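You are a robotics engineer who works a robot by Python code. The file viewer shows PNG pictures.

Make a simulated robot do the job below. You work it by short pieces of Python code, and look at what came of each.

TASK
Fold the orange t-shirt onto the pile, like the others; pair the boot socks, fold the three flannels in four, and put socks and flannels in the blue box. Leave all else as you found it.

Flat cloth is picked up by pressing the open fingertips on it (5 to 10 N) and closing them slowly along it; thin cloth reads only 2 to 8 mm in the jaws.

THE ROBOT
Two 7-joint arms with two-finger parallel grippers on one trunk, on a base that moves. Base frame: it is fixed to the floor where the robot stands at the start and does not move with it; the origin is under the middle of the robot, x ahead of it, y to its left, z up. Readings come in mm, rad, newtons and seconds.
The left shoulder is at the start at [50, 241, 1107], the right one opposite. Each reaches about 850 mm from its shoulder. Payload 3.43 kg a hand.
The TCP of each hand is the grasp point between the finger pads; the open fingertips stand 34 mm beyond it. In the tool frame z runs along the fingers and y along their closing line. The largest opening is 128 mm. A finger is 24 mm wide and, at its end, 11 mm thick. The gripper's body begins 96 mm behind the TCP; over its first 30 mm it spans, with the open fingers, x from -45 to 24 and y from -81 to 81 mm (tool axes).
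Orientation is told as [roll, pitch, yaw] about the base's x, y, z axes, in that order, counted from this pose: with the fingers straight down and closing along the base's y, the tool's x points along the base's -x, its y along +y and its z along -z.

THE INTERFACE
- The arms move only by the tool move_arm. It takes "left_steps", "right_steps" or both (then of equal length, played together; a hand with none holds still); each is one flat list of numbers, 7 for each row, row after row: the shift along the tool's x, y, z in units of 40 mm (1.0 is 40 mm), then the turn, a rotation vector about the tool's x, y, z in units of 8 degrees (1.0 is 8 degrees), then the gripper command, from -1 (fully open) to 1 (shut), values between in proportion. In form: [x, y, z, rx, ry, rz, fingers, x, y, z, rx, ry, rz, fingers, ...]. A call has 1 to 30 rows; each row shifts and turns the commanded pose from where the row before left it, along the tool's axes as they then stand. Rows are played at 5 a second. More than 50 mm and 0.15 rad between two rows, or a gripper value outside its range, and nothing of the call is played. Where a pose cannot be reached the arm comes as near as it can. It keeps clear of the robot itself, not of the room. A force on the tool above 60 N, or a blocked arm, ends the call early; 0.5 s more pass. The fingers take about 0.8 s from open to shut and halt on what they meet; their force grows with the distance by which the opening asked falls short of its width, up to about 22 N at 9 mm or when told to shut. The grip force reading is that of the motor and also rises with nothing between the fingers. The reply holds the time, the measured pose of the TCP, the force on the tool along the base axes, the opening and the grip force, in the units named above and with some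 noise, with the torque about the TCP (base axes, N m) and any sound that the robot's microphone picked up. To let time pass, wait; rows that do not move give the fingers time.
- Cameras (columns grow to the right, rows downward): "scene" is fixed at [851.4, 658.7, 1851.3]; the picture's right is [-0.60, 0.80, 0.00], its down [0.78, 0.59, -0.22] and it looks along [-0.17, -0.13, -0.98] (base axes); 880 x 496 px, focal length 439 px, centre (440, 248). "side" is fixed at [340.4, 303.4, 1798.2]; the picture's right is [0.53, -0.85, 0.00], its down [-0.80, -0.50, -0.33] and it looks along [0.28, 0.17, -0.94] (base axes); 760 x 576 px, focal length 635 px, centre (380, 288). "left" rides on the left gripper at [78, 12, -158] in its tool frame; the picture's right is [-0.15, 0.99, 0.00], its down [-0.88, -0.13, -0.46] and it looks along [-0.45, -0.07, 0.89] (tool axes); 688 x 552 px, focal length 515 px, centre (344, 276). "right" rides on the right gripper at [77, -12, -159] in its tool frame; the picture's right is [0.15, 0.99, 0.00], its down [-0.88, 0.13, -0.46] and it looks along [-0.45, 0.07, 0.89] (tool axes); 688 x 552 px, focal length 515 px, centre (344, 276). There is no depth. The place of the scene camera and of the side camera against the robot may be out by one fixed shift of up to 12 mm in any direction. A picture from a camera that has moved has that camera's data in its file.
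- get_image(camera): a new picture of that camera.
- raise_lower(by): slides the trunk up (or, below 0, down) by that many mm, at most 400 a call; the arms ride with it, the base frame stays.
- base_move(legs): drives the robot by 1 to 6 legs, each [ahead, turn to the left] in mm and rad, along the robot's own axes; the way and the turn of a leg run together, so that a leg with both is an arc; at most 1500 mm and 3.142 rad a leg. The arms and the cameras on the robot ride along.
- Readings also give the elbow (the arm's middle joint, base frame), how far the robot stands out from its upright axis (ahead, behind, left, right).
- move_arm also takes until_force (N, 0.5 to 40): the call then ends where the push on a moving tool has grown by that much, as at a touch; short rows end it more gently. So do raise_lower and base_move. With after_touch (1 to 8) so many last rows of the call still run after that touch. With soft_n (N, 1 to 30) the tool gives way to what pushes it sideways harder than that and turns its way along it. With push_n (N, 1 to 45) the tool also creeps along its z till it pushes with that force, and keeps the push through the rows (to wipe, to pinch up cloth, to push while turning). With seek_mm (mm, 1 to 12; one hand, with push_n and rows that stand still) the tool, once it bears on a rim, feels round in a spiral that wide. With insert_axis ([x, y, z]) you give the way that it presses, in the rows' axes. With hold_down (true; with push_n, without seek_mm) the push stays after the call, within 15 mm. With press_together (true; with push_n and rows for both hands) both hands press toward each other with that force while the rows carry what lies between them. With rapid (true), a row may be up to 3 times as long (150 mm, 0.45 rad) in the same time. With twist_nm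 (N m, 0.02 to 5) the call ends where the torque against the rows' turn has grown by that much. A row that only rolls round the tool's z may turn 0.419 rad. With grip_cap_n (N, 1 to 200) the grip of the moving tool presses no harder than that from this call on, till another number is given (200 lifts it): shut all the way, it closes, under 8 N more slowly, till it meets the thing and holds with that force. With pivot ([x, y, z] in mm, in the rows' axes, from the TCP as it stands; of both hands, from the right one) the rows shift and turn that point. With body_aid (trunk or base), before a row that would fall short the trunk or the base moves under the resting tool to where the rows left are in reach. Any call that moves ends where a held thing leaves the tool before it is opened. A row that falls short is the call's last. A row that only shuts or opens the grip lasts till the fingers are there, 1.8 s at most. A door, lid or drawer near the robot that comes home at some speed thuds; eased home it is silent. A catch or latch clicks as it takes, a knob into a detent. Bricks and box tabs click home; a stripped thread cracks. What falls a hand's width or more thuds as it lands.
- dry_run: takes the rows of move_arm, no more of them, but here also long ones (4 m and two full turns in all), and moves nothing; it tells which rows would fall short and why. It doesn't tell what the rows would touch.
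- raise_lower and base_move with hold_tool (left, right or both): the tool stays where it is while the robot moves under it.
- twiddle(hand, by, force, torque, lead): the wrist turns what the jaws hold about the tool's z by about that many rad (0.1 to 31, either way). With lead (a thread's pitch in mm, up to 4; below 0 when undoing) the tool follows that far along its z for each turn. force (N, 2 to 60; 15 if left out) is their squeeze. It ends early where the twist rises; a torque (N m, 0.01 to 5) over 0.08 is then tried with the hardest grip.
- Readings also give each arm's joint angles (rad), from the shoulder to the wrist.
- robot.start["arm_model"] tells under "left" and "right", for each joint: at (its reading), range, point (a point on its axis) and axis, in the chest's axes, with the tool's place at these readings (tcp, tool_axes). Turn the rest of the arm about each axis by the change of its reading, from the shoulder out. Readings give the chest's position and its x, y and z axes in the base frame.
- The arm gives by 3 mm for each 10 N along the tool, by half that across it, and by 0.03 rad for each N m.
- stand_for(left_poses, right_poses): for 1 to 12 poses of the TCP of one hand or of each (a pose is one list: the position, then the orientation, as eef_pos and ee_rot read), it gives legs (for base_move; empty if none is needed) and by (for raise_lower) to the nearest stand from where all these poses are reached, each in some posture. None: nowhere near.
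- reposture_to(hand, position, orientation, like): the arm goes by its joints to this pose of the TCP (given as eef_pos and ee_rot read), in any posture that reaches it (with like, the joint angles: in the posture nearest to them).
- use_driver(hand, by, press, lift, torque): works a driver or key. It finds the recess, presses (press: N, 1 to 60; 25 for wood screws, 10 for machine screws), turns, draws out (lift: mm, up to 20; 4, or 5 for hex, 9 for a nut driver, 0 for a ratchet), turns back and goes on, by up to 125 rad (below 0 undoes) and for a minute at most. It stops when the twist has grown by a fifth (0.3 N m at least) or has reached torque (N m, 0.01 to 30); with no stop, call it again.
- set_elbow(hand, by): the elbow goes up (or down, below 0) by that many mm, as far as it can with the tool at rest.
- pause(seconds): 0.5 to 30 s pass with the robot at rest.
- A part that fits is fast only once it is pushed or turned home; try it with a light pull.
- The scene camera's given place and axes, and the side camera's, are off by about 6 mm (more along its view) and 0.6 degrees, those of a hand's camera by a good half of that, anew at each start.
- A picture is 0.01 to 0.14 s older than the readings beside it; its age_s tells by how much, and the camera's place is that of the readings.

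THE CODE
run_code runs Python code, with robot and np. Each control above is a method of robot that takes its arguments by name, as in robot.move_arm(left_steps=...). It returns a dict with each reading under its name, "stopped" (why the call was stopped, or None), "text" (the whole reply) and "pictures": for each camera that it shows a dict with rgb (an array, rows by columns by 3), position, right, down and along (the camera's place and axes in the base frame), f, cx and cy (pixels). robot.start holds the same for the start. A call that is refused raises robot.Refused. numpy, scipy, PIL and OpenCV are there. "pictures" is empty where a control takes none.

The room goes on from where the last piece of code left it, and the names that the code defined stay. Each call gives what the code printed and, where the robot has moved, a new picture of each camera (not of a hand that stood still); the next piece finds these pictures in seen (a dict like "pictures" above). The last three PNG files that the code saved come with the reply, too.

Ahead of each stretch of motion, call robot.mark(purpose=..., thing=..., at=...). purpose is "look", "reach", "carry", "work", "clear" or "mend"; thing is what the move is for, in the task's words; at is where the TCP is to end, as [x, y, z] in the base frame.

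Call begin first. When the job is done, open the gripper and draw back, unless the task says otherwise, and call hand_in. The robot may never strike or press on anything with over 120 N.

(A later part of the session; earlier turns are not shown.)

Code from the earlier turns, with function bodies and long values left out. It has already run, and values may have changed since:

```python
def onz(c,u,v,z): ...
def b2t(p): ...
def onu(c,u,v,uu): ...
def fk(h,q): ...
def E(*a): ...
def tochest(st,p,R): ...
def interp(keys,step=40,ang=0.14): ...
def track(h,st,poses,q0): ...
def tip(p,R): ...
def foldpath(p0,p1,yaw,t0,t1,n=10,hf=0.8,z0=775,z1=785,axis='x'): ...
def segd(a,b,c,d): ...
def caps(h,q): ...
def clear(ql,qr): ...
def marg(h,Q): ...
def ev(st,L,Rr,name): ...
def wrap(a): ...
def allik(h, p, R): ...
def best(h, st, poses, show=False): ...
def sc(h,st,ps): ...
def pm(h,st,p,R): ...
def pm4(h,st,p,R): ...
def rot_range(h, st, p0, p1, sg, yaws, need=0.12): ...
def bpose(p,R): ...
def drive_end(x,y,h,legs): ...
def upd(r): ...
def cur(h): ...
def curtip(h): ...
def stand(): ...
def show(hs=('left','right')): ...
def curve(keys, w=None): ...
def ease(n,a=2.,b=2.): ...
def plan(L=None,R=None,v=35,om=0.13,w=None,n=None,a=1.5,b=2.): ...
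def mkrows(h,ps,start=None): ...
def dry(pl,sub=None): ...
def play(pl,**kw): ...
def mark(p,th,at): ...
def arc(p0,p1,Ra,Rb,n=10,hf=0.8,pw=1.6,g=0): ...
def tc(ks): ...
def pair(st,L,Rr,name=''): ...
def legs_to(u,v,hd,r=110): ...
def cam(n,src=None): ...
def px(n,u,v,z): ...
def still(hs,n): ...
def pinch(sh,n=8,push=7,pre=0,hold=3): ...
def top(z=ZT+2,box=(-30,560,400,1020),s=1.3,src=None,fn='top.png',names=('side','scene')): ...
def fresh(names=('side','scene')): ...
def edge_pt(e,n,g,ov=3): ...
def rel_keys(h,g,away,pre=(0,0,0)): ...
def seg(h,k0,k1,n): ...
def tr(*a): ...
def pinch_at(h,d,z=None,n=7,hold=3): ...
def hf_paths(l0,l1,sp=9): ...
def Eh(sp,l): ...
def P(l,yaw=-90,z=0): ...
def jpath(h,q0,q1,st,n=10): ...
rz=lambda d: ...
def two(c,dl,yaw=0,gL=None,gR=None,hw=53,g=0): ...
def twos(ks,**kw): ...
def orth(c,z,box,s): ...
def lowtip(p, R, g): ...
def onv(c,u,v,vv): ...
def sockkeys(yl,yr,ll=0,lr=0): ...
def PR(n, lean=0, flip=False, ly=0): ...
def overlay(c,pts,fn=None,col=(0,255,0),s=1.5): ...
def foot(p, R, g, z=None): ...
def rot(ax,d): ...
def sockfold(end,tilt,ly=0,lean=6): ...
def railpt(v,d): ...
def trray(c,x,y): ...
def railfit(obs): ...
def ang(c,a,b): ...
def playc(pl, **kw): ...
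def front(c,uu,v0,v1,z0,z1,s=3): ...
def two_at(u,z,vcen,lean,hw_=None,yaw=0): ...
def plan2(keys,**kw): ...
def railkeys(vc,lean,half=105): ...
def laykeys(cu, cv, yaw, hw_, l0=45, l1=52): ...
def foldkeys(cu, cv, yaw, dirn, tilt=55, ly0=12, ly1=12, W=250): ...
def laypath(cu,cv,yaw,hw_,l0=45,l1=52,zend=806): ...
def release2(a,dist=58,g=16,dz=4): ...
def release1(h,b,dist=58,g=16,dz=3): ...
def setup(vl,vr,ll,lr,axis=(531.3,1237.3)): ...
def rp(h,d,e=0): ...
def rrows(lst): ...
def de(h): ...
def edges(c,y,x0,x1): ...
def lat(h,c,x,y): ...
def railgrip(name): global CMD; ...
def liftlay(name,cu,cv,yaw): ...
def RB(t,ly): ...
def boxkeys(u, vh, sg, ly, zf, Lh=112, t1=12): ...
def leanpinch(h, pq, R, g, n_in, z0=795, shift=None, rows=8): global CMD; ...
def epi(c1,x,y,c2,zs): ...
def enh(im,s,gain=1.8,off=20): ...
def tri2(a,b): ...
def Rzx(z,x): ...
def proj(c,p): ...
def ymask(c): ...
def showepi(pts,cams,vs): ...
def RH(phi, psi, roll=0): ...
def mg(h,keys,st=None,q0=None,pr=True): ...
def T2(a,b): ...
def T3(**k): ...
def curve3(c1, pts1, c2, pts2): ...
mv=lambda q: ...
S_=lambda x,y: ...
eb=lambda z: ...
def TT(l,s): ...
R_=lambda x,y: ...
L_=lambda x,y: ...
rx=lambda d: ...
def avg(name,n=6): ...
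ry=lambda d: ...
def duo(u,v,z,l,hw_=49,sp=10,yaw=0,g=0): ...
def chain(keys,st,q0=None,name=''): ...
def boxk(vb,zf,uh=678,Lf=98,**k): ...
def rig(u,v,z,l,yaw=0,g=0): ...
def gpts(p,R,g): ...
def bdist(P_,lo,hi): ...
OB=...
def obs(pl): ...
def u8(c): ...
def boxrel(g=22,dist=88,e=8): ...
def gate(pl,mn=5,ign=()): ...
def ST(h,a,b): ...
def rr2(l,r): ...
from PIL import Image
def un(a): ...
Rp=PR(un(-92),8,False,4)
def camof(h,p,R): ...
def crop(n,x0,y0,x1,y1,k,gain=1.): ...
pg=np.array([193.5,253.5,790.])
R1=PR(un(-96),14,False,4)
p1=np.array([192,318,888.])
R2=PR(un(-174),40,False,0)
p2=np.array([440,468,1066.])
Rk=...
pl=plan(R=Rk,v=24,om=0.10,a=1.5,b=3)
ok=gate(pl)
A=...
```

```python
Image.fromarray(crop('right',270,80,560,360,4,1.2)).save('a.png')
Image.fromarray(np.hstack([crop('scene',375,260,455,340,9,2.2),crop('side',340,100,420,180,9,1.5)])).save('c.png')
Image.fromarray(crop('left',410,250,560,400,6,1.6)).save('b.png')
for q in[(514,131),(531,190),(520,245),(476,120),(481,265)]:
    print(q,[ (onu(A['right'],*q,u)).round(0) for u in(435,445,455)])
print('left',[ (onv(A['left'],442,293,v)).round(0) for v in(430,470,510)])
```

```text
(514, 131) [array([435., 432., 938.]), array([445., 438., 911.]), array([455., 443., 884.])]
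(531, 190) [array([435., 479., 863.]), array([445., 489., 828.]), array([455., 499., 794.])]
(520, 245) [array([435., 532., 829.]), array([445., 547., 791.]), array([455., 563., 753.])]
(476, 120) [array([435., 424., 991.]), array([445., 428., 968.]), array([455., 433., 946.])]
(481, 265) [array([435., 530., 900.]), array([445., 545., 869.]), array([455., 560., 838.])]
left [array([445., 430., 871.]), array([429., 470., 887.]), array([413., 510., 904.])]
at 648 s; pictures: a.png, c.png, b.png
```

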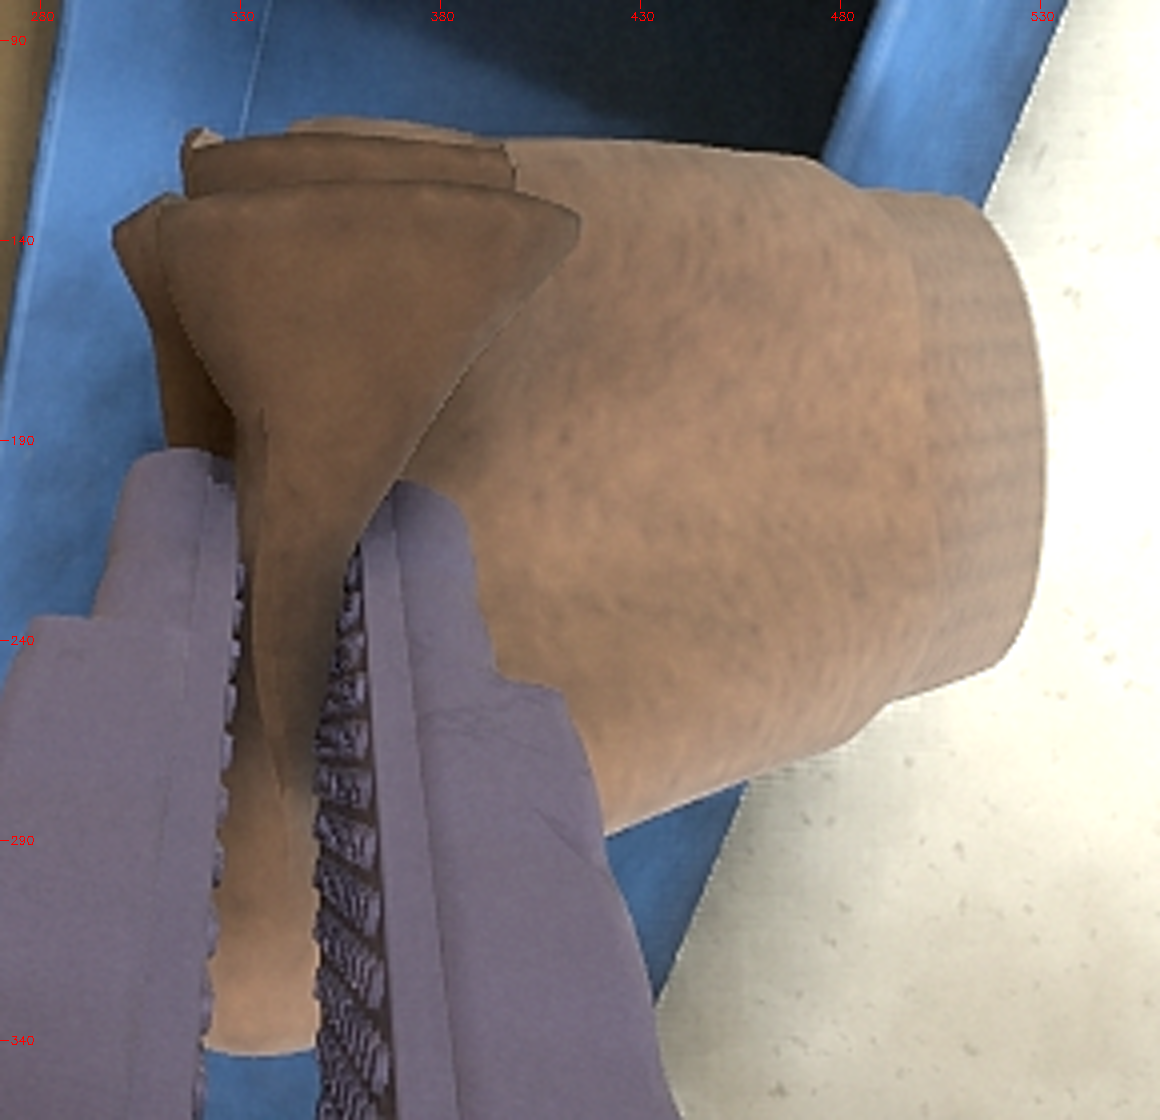

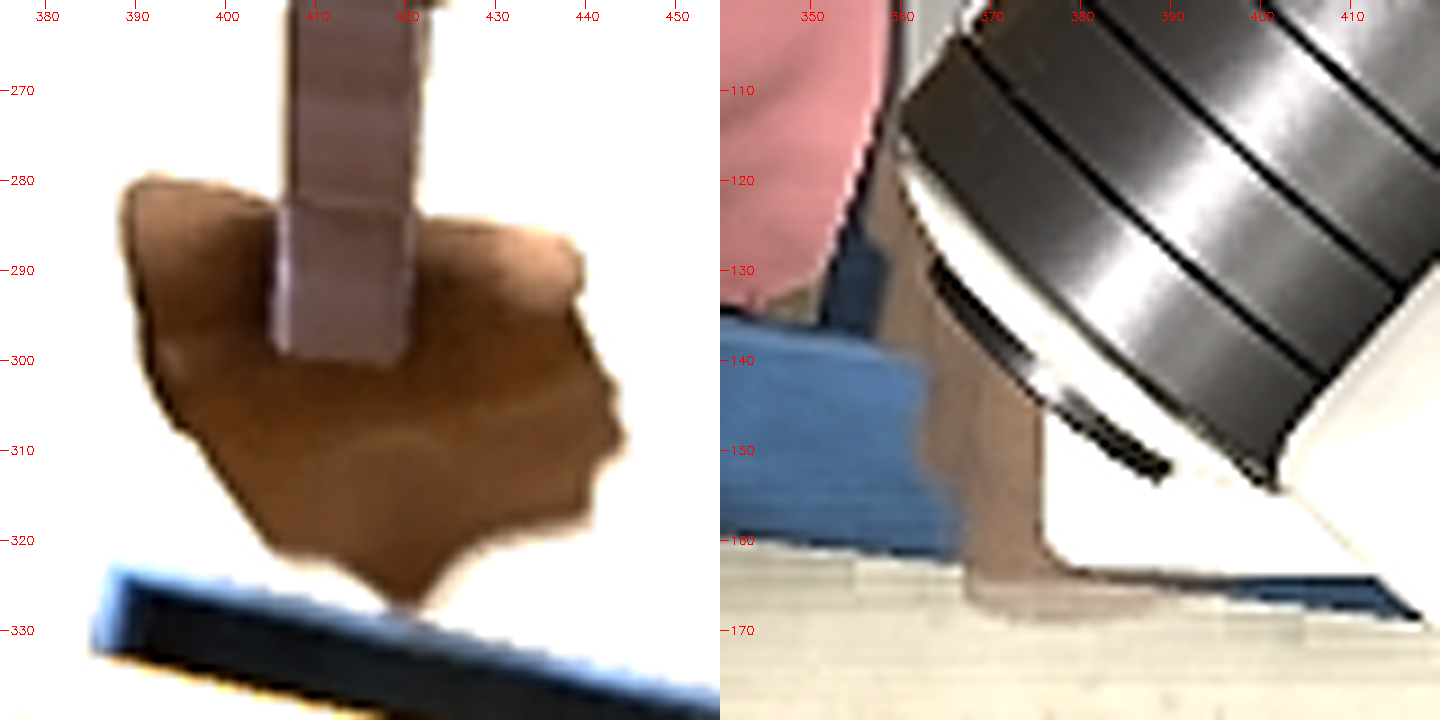

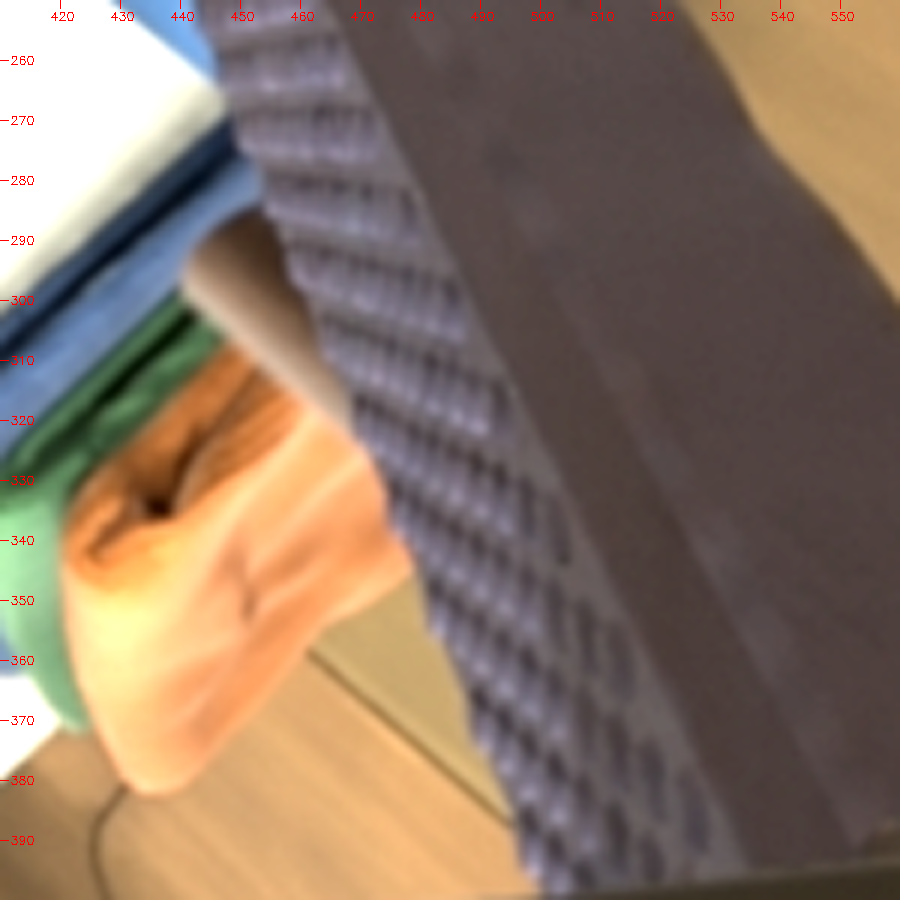

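```python
T3(right=(520,245),side=(367.5,166),left=(442,293))
T3(right=(520,245),left=(442,293))
print('cuff right corner',[b2t(onz(A['right'],514,131,z)).round(0) for z in(900,910,920)])
for q in[(420,328),(405,321),(440,318),(444,309),(439,289),(390,280)]:
    print(q,[b2t(onz(A['scene'],*q,z)).round(0) for z in(890,930,970,1060)])
print('heel far corner',[ (onv(A['right'],414,137,v)).round(0) for v in(415,425)])
# box and stack in the hand camera / fixed cameras
top(z=786,box=(460,720,380,740),s=2.4,src=A)
```

```text
[417.2 502.1 901.9] [1.9, 3.0, 1.7]
[415.8 503.8 901.2] [0.2, 0.2]
cuff right corner [array([449., 440., 900.]), array([445., 438., 910.]), array([442., 436., 920.])]
(420, 328) [array([493., 485., 890.]), array([494., 487., 930.]), array([495., 489., 970.]), array([ 497.,  493., 1060.])]
(405, 321) [array([486., 449., 890.]), array([487., 453., 930.]), array([488., 457., 970.]), array([ 491.,  465., 1060.])]
(440, 318) [array([463., 522., 890.]), array([465., 522., 930.]), array([467., 523., 970.]), array([ 472.,  524., 1060.])]
(444, 309) [array([442., 526., 890.]), array([445., 527., 930.]), array([448., 527., 970.]), array([ 455.,  528., 1060.])]
(439, 289) [array([402., 506., 890.]), array([406., 507., 930.]), array([411., 508., 970.]), array([ 422.,  511., 1060.])]
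(390, 280) [array([406., 396., 890.]), array([411., 402., 930.]), array([415., 408., 970.]), array([ 426.,  420., 1060.])]
heel far corner [array([ 408.,  415., 1088.]), array([ 428.,  425., 1053.])]
at 648 s; pictures: top.png
```

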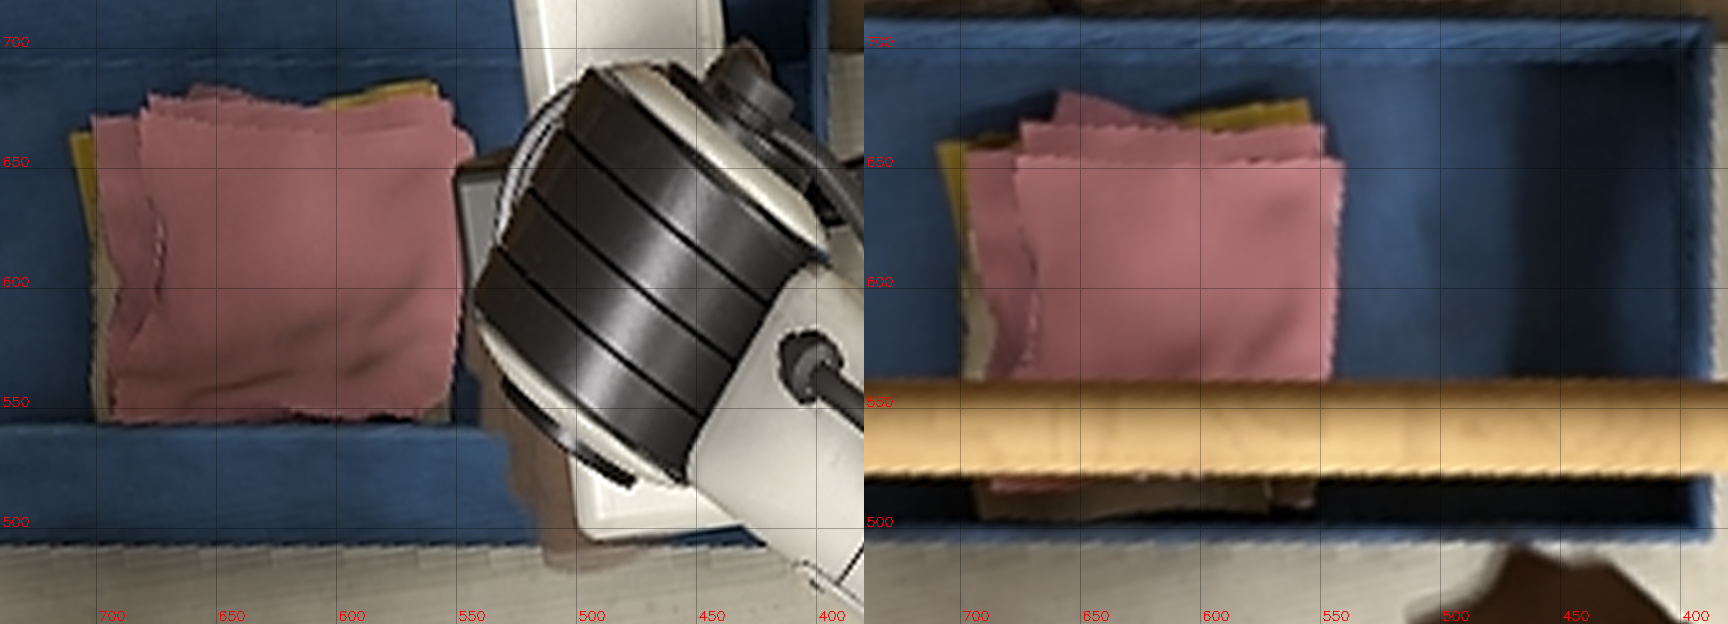

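```python
def RS(l,a=-175): return PR(un(a),l,False,0)
K1=[(np.array([540,468,1056.]),RS(46),0),(np.array([612,472,1027.]),RS(52),0),(np.array([645,475,990.]),RS(55),0),(np.array([670,477,960.]),RS(57),0)]
K2=[(np.array([645,474,915.]),RS(50),0),(np.array([595,468,872.]),RS(40),0),(np.array([544,462,846.]),RS(28),0)]
pl=plan(R=K1,v=20,om=0.10,a=2,b=3)
ok=gate(pl);obs(pl);mg('right',[curtip('right')]+[k[:2] for k in K1+K2])
for g in(10,24,30):
    print(g,round(bdist(gpts(*K2[-1][:2],g),*OB['front']),1),round(bdist(gpts(*K2[-1][:2],g),*OB['boxR']),1))
```

```text
nearest right rail 17 arms 322
dry 17 rows: every row is in reach
right {'front': (106, 16), 'back': (93, 16), 'boxR': (106, 16), 'boxL': (338, 16), 'rail': (17, 7)}
right margin 0.46 joint (np.int64(8), np.int64(3)) of 15 err [0.03 0.  ] qend [ 1.42  0.28 -1.32  0.83  1.12 -1.17 -1.13]
10 10.4 41.2
24 3.6 40.5
30 0.9 40.1
at 648 s; pictures: scene, side
```

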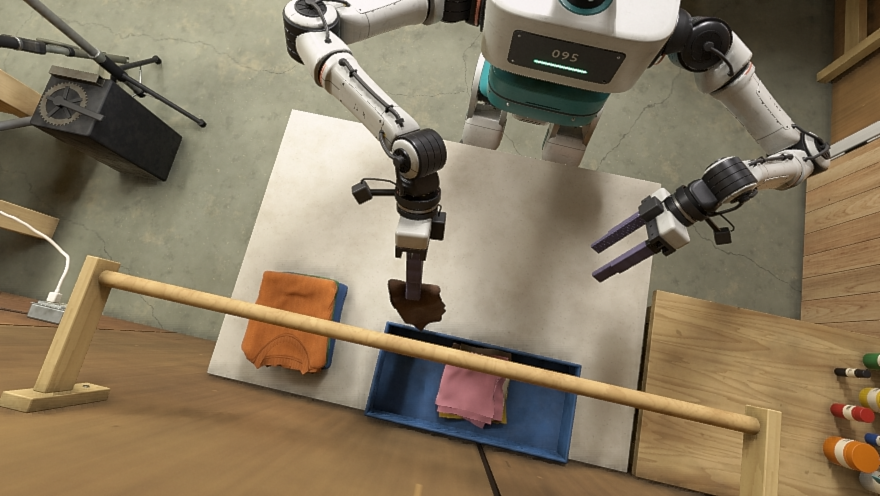

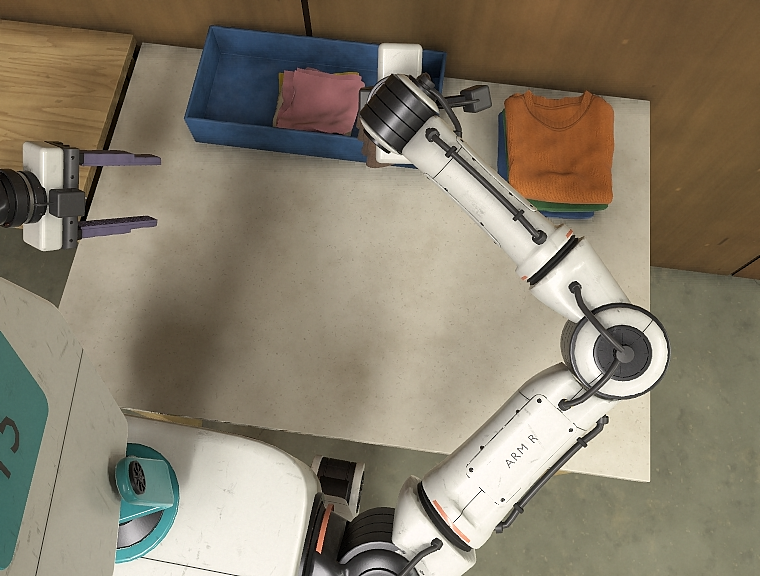

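```python
K1=[(np.array([535,468,1046.]),RS(48),0),(np.array([604,472,1012.]),RS(54),0),(np.array([645,475,981.]),RS(56),0),(np.array([670,477,960.]),RS(57),0)]
pl=plan(R=K1,v=20,om=0.10,a=2,b=3)
ok=gate(pl,mn=25);obs(pl)
if ok:
    mark('carry','boot socks',tip(*K1[-1][:2])[0])
    play(pl);show(['right'])
    A={n:avg(n,4) for n in ('scene','side','left','right')}
    Image.fromarray(crop('left',430,90,650,330,4,1.6)).save('b.png')
    Image.fromarray(np.hstack([crop('scene',350,340,460,450,7,1.8),crop('side',350,20,460,130,7,1.5)])).save('c.png')
```

```text
nearest right rail 36 arms 320
dry 16 rows: every row is in reach
right {'front': (106, 15), 'back': (93, 15), 'boxR': (106, 15), 'boxL': (338, 15), 'rail': (36, 7)}
["right joints allow a turn about the tool's z of: [4.189, -1.92]"]
miss {'right': [-0.3, 0.2, 1.5]}
t 652.4 stopped None stand [-196.11  646.77   -1.91 1115.7 ]
  right tip [669.69 477.19 961.49] z [ 0.84  0.07 -0.54] x [ 0.08 -1.   -0.  ] F [2.95 3.17 0.  ] gap 9.1 gf 21.2 q [ 1.59  0.15 -1.7   0.57  1.25 -0.59 -1.03]
at 652 s; pictures: scene, right, side, b.png, c.png
```

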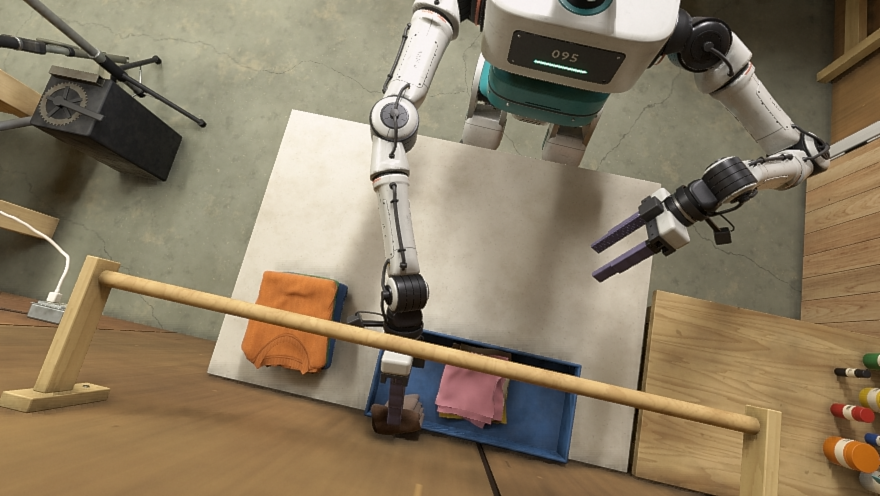

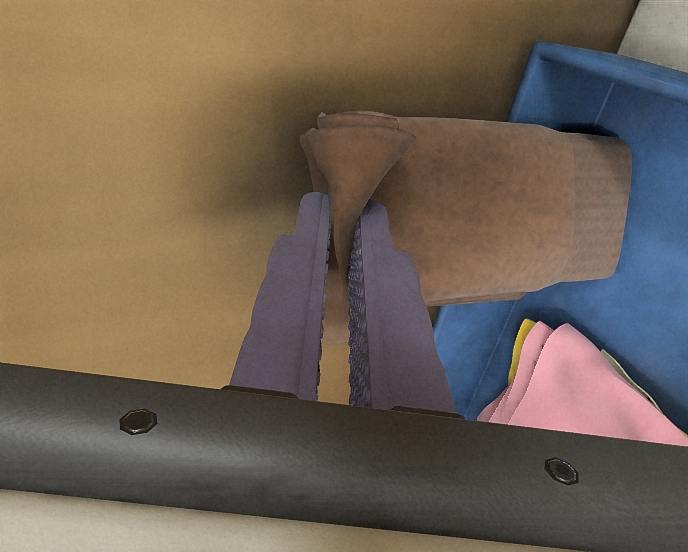

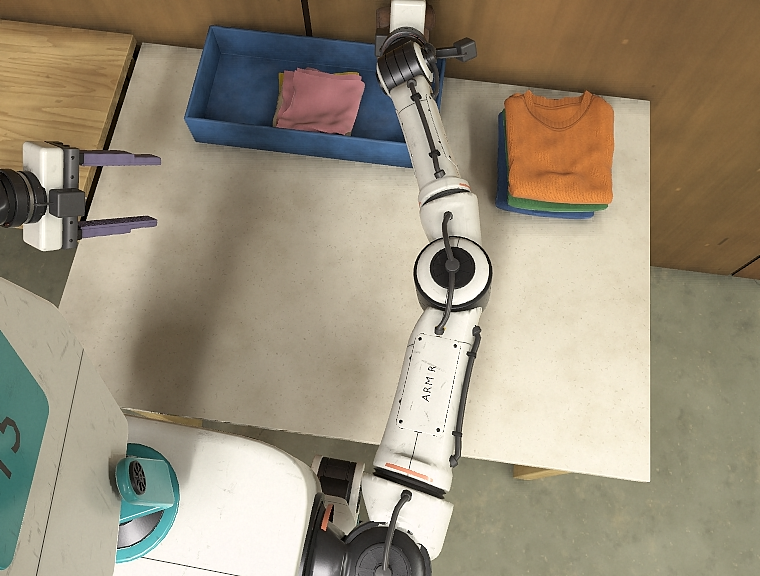

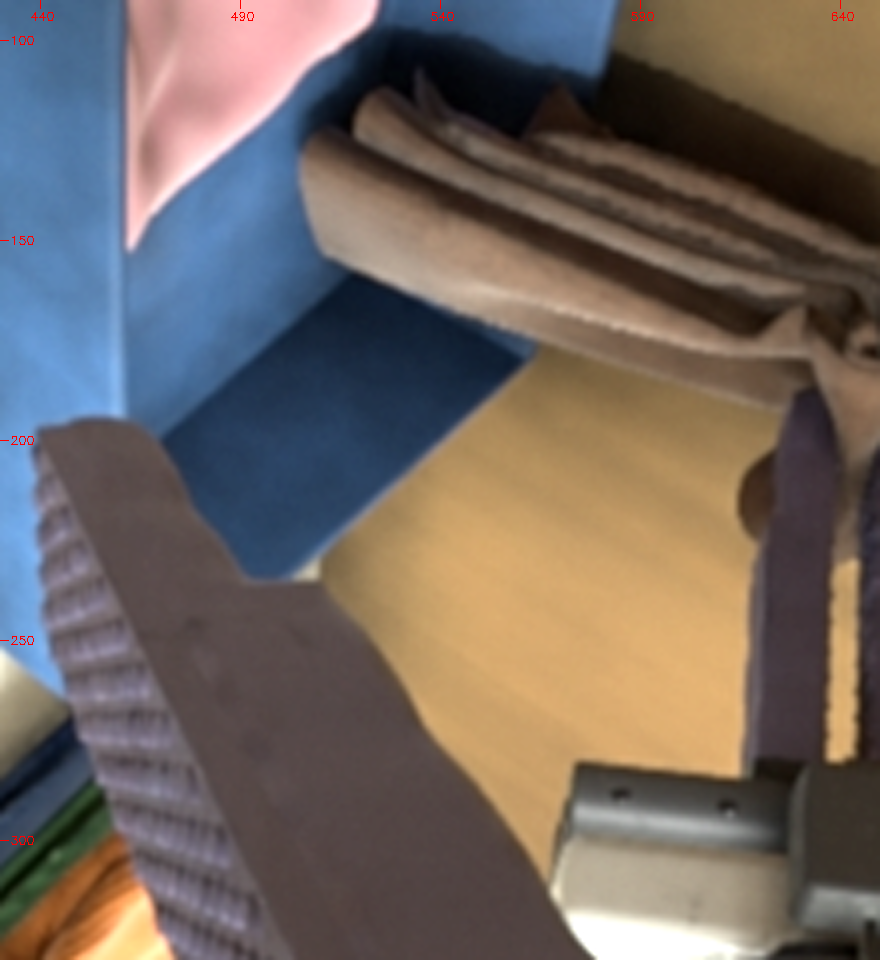

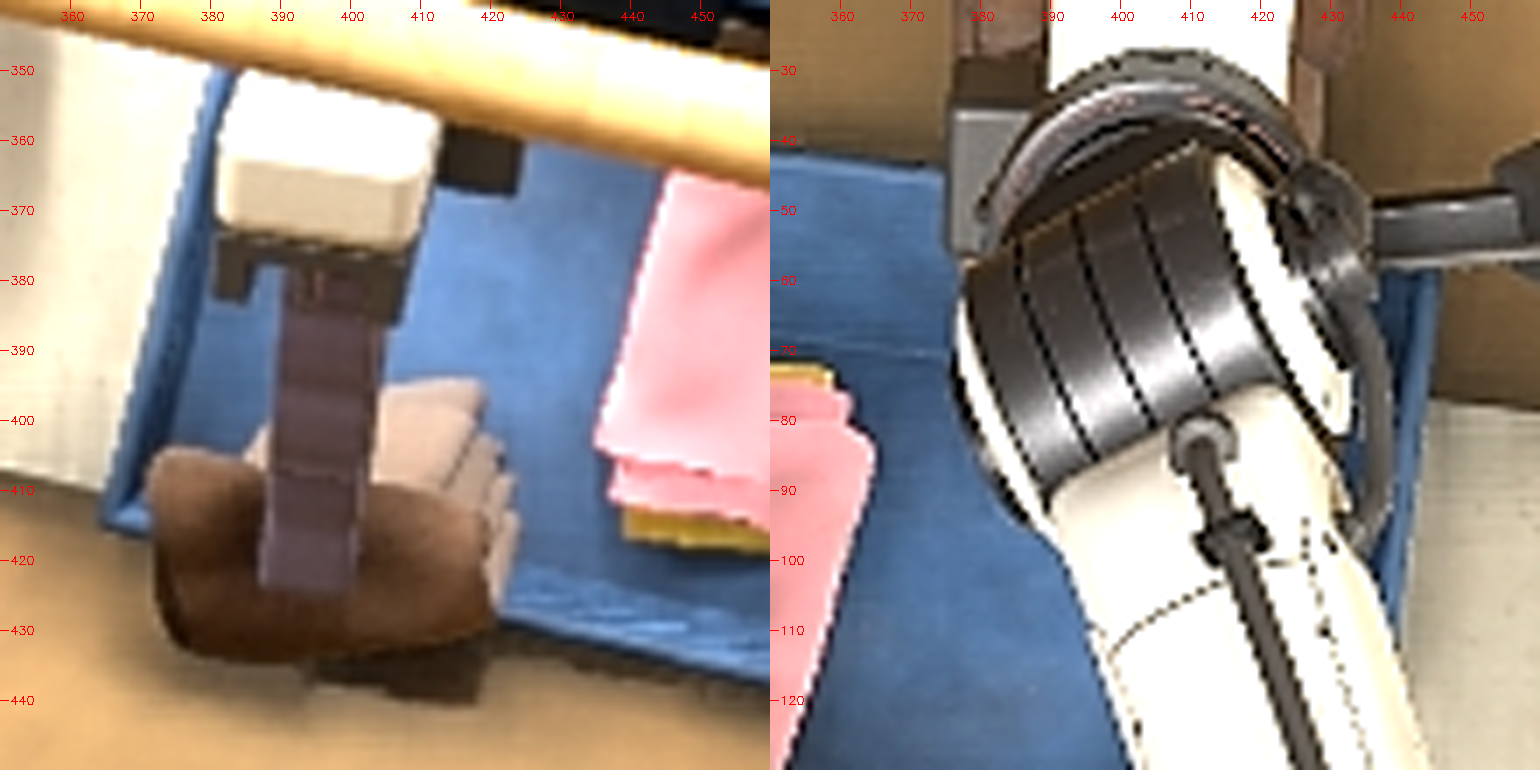

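```python
print('cuff A left');T3(right=(614,276),left=(506,128),scene=(418.5,394.5))
print('cuff A right');T3(right=(628,143),left=(511,153))
print('cuff B left');T3(left=(520,116),scene=(421,403))
print('toe B left');T3(left=(535,107),scene=(423,410))
print('toe A left');T3(left=(570,111),scene=(417.5,440))
for q in[(417.5,440),(395,437)]: print([b2t(onz(A['scene'],*q,z)).round(0) for z in(830,860,890)])
Image.fromarray(crop('left',490,85,650,205,8,1.9)).save('b.png')
```

```text
cuff A left
[636.7 501.7 799. ] [4.2, 0.4, 4.2]
cuff A right
[660.9 438.6 794. ] [0.7, 0.7]
cuff B left
[656.2 508.9 803.1] [0.3, 0.3]
toe B left
[669.2 517.4 812.8] [1.1, 1.1]
toe A left
[716.  509.6 840.4] [14.1, 14.1]
[array([726., 531., 830.]), array([720., 531., 860.]), array([714., 531., 890.])]
[array([731., 482., 830.]), array([724., 484., 860.]), array([718., 485., 890.])]
at 652 s; pictures: b.png
```

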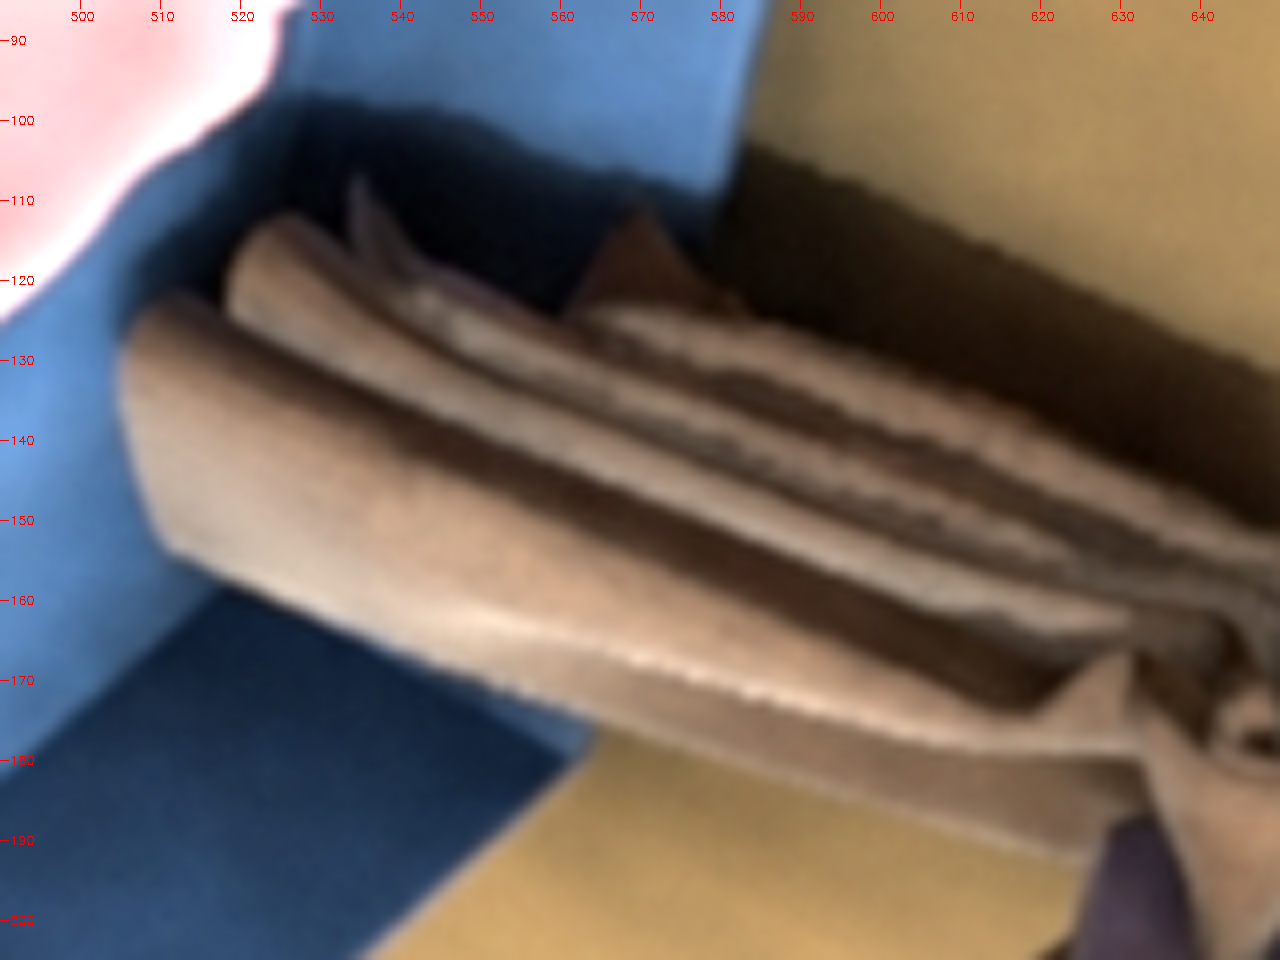

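```python
K2=[(np.array([663,477,947.]),RS(56),0),(np.array([632,475,936.]),RS(49),0),(np.array([598,471,919.]),RS(42),0),(np.array([566,466,890.]),RS(35),0)]
pl=plan(R=K2,v=20,om=0.10,a=1.5,b=2)
ok=gate(pl,mn=15);obs(pl)
if ok:
    mark('carry','boot socks',tip(*K2[-1][:2])[0])
    play(pl);show(['right'])
    A={n:avg(n,4) for n in ('scene','side','left','right')}
    Image.fromarray(crop('left',430,90,650,330,4,1.6)).save('b.png')
    Image.fromarray(np.hstack([crop('scene',350,330,460,440,7,1.8),crop('side',350,20,460,130,7,1.5)])).save('c.png')
```

```text
nearest right boxR 52 arms 319
dry 9 rows: every row is in reach
right {'front': (53, 8), 'back': (83, 1), 'boxR': (52, 8), 'boxL': (336, 0), 'rail': (95, 0)}
["right joints allow a turn about the tool's z of: [4.014, -1.92]"]
miss {'right': [0.3, -0.4, -0.5]}
t 654.7 stopped None stand [-196.11  646.77   -1.91 1115.4 ]
  right tip [566.31 465.61 889.47] z [ 0.57  0.04 -0.82] x [ 0.09 -1.    0.01] F [1.97 2.19 1.5 ] gap 9.0 gf 20.9 q [ 1.63  0.32 -1.72  0.91  1.38 -0.97 -1.  ]
at 655 s; pictures: scene, right, side, b.png, c.png
```

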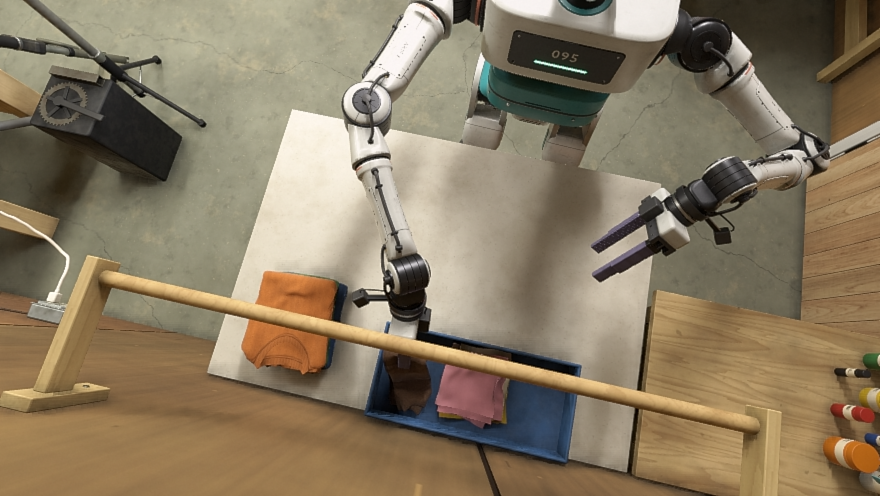

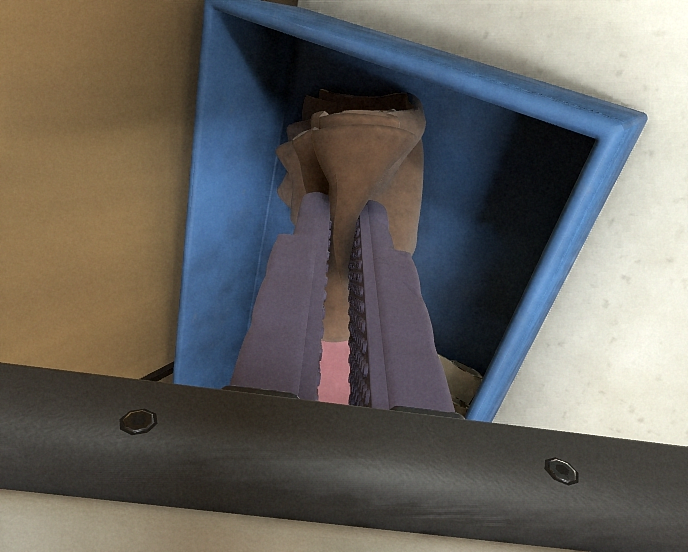

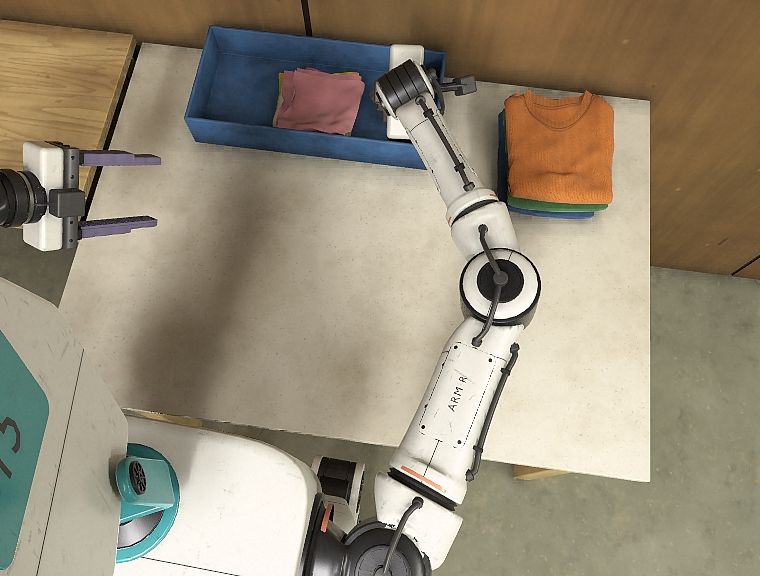

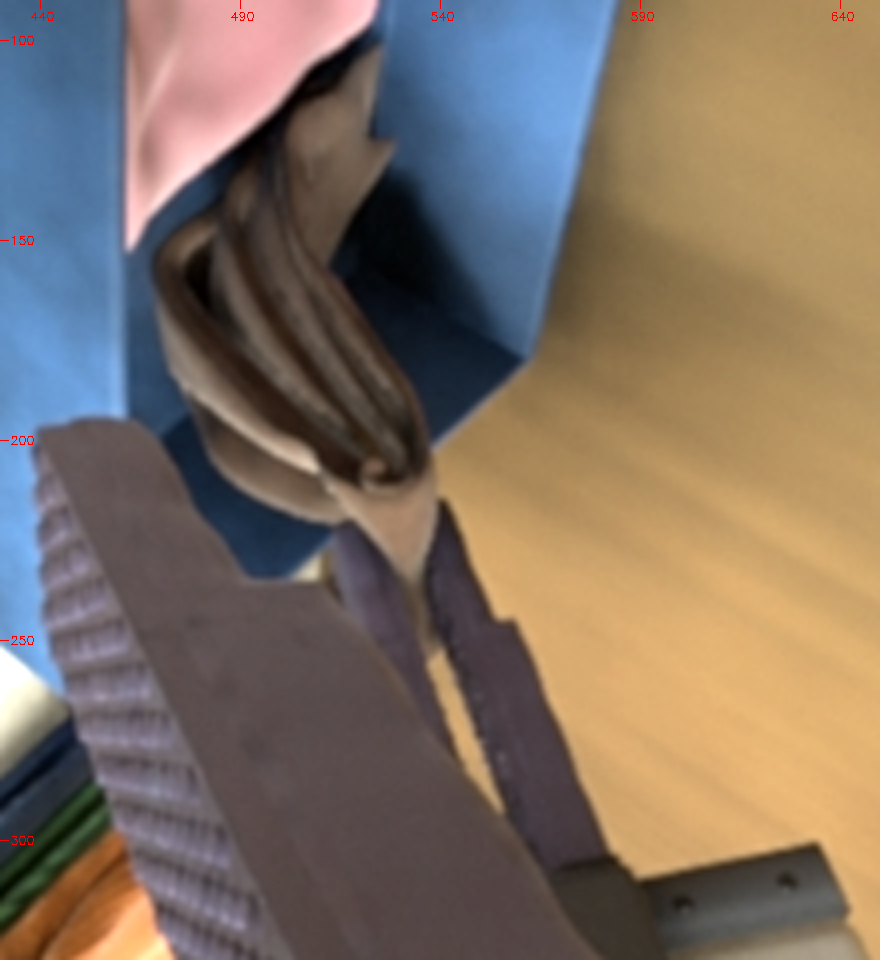

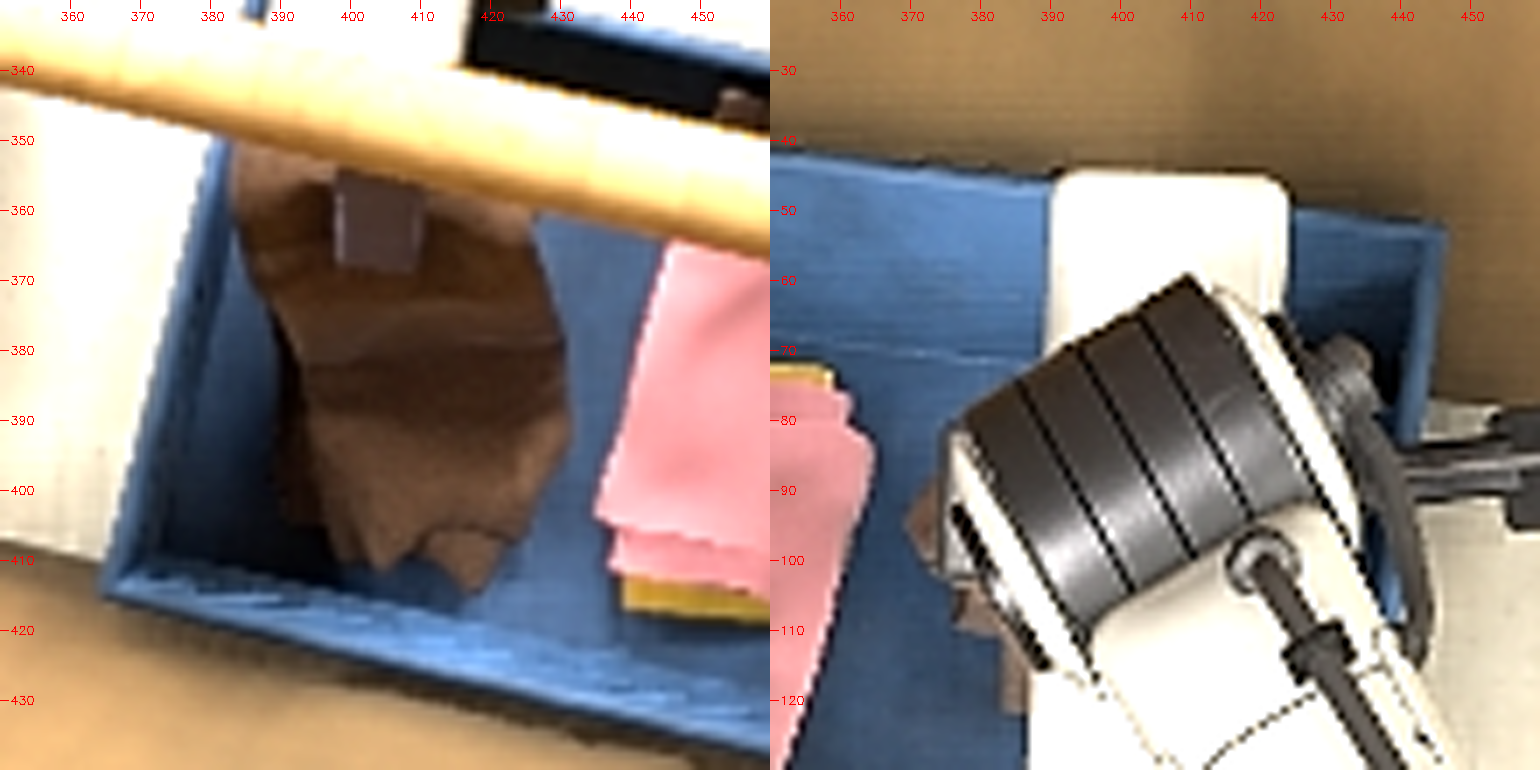

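```python
K3=[(np.array([553,463,866.]),RS(30),0),(np.array([547,462,843.]),RS(24),0)]
pl=plan(R=K3,v=14,om=0.08,a=1.5,b=2)
pe,Re=K3[-1][:2]
pl['right']+= [(pe+np.array([1.5,0,0]),Re,18),(pe+np.array([3,0,0]),Re,26),(pe+np.array([4,0,0]),Re,30),(pe+np.array([4,0,0]),Re,30)]
ok=gate(pl,mn=5);obs(pl)
if ok:
    n=len(pl['right'])-4
    mark('carry','boot socks',tip(pe,Re)[0])
    play({'right':pl['right'][:n]})
    mark('clear','boot socks',tip(*pl['right'][-1][:2])[0])
    play({'right':pl['right'][n:]});show(['right'])
    A={n:avg(n,4) for n in ('scene','side','left','right')}
    Image.fromarray(crop('left',400,90,620,330,4,1.6)).save('b.png')
    Image.fromarray(crop('right',180,40,560,420,2,1.4)).save('a.png')
```

```text
nearest right front 7 arms 319
dry 10 rows: every row is in reach
right {'front': (7, 8), 'back': (113, 8), 'boxR': (40, 7), 'boxL': (344, 4), 'rail': (104, 0)}
["right joints allow a turn about the tool's z of: [4.189, -1.745]"]
miss {'right': [0.3, -0.1, 0.3]}
["right joints allow a turn about the tool's z of: [4.189, -1.745]"]
miss {'right': [0.8, 0.1, -0.2]}
t 657.7 stopped None stand [-196.11  646.77   -1.91 1115.4 ]
  right tip [551.77 462.14 842.81] z [ 0.4   0.04 -0.91] x [ 0.09 -1.   -0.01] F [ 2.2   1.97 -1.2 ] gap 29.8 gf 0.0 q [ 1.55  0.18 -1.66  0.58  1.51 -1.11 -1.25]
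at 658 s; pictures: scene, right, side, b.png, a.png
```

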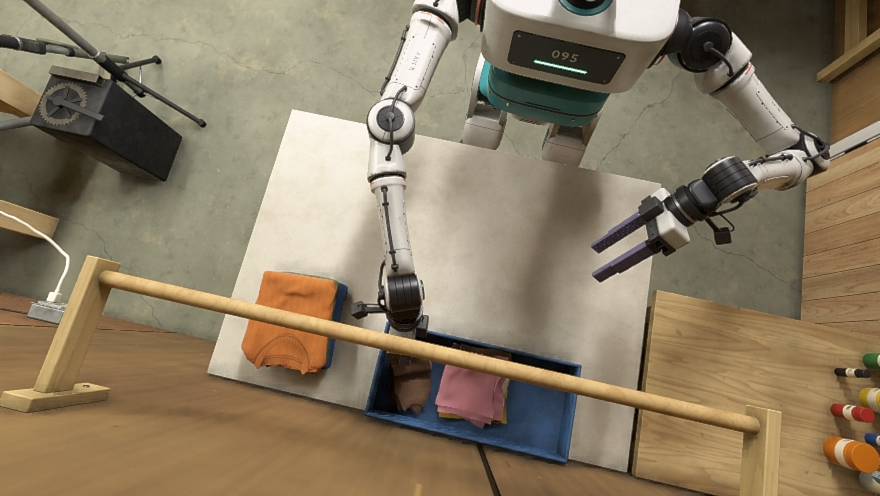

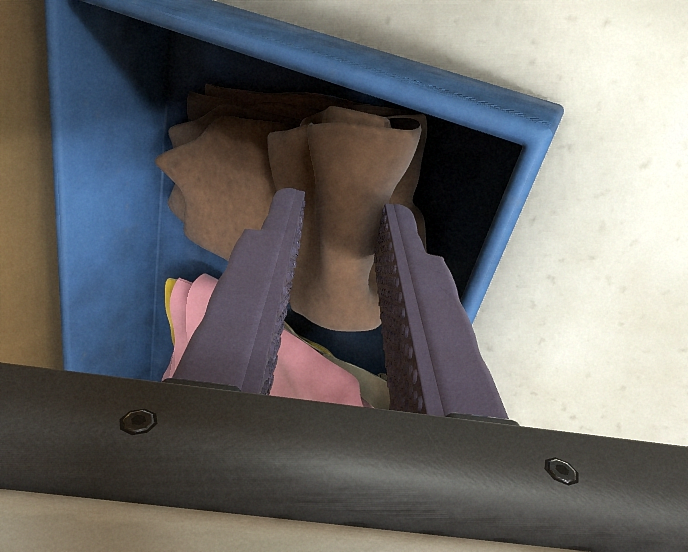

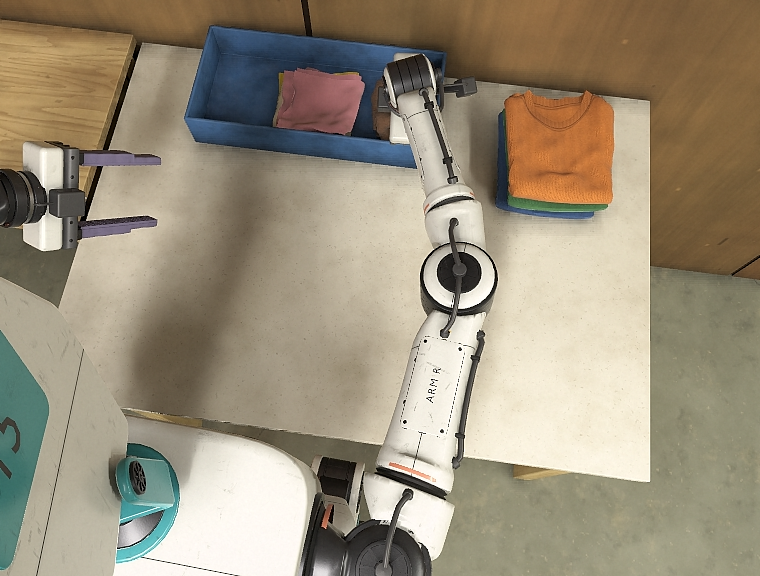

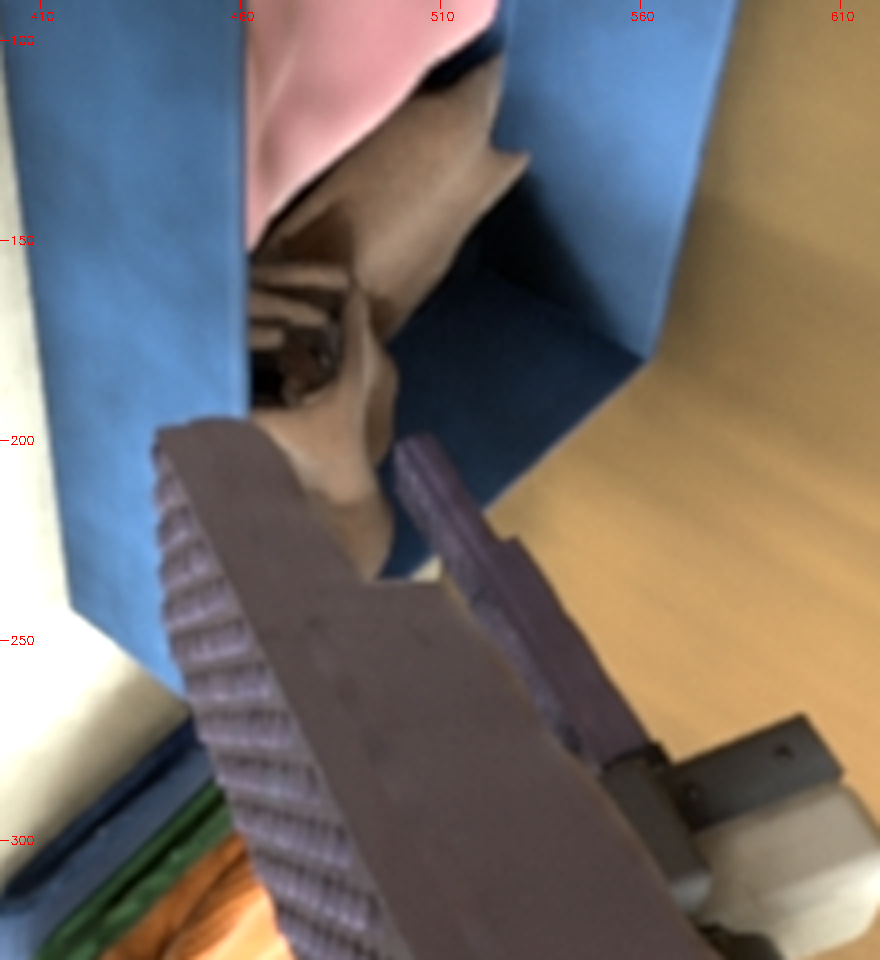

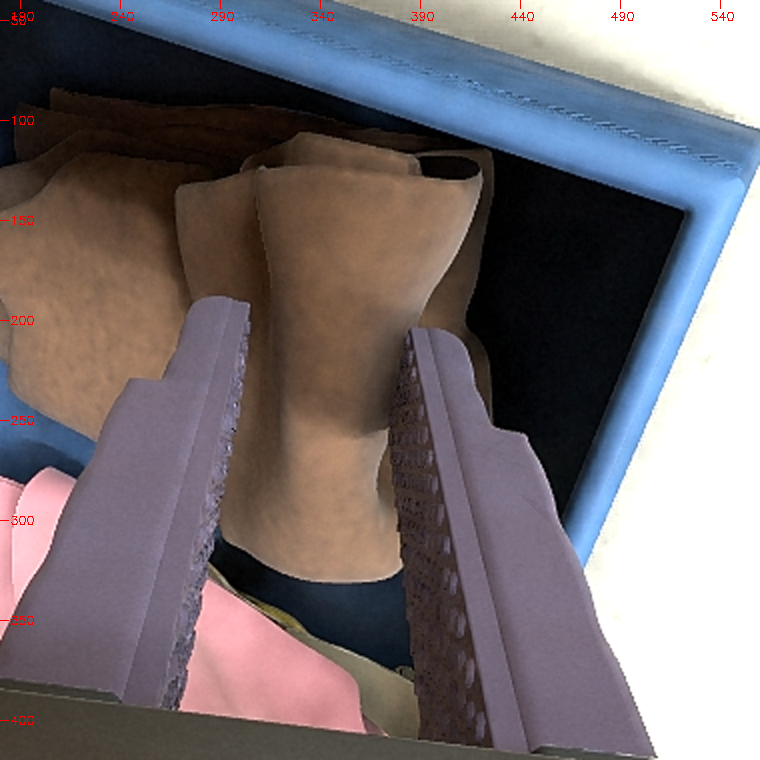

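```python
p0,R0_=curtip('right')
K4=[(p0-45*R0_[:,2],R0_,30),(p0-105*R0_[:,2],RS(25),34)]
pl=plan(R=K4,v=18,om=0.08,a=2,b=2)
ok=gate(pl,mn=5);obs(pl)
if ok:
    mark('clear','boot socks',tip(*K4[-1][:2])[0])
    play(pl);show(['right'])
    A={n:avg(n,4) for n in ('scene','side','left','right')}
    Image.fromarray(crop('left',400,90,620,330,4,1.6)).save('b.png')
    Image.fromarray(crop('right',150,40,530,420,3,1.5)).save('a.png')
```

```text
nearest right front 8 arms 317
dry 8 rows: every row is in reach
right {'front': (8, 0), 'back': (114, 0), 'boxR': (40, 0), 'boxL': (346, 0), 'rail': (77, 4)}
["right joints allow a turn about the tool's z of: [4.014, -1.92]"]
miss {'right': [-0.7, 0.9, -0.0]}
t 660.0 stopped None stand [-196.11  646.77   -1.91 1115.4 ]
  right tip [508.81 458.5  938.77] z [ 0.42  0.03 -0.91] x [ 0.09 -1.    0.  ] F [ 2.03  1.83 -0.7 ] gap 32.8 gf 0.1 q [ 1.75  0.38 -1.67  1.02  1.51 -1.25 -1.03]
at 660 s; pictures: scene, right, side, b.png, a.png
```

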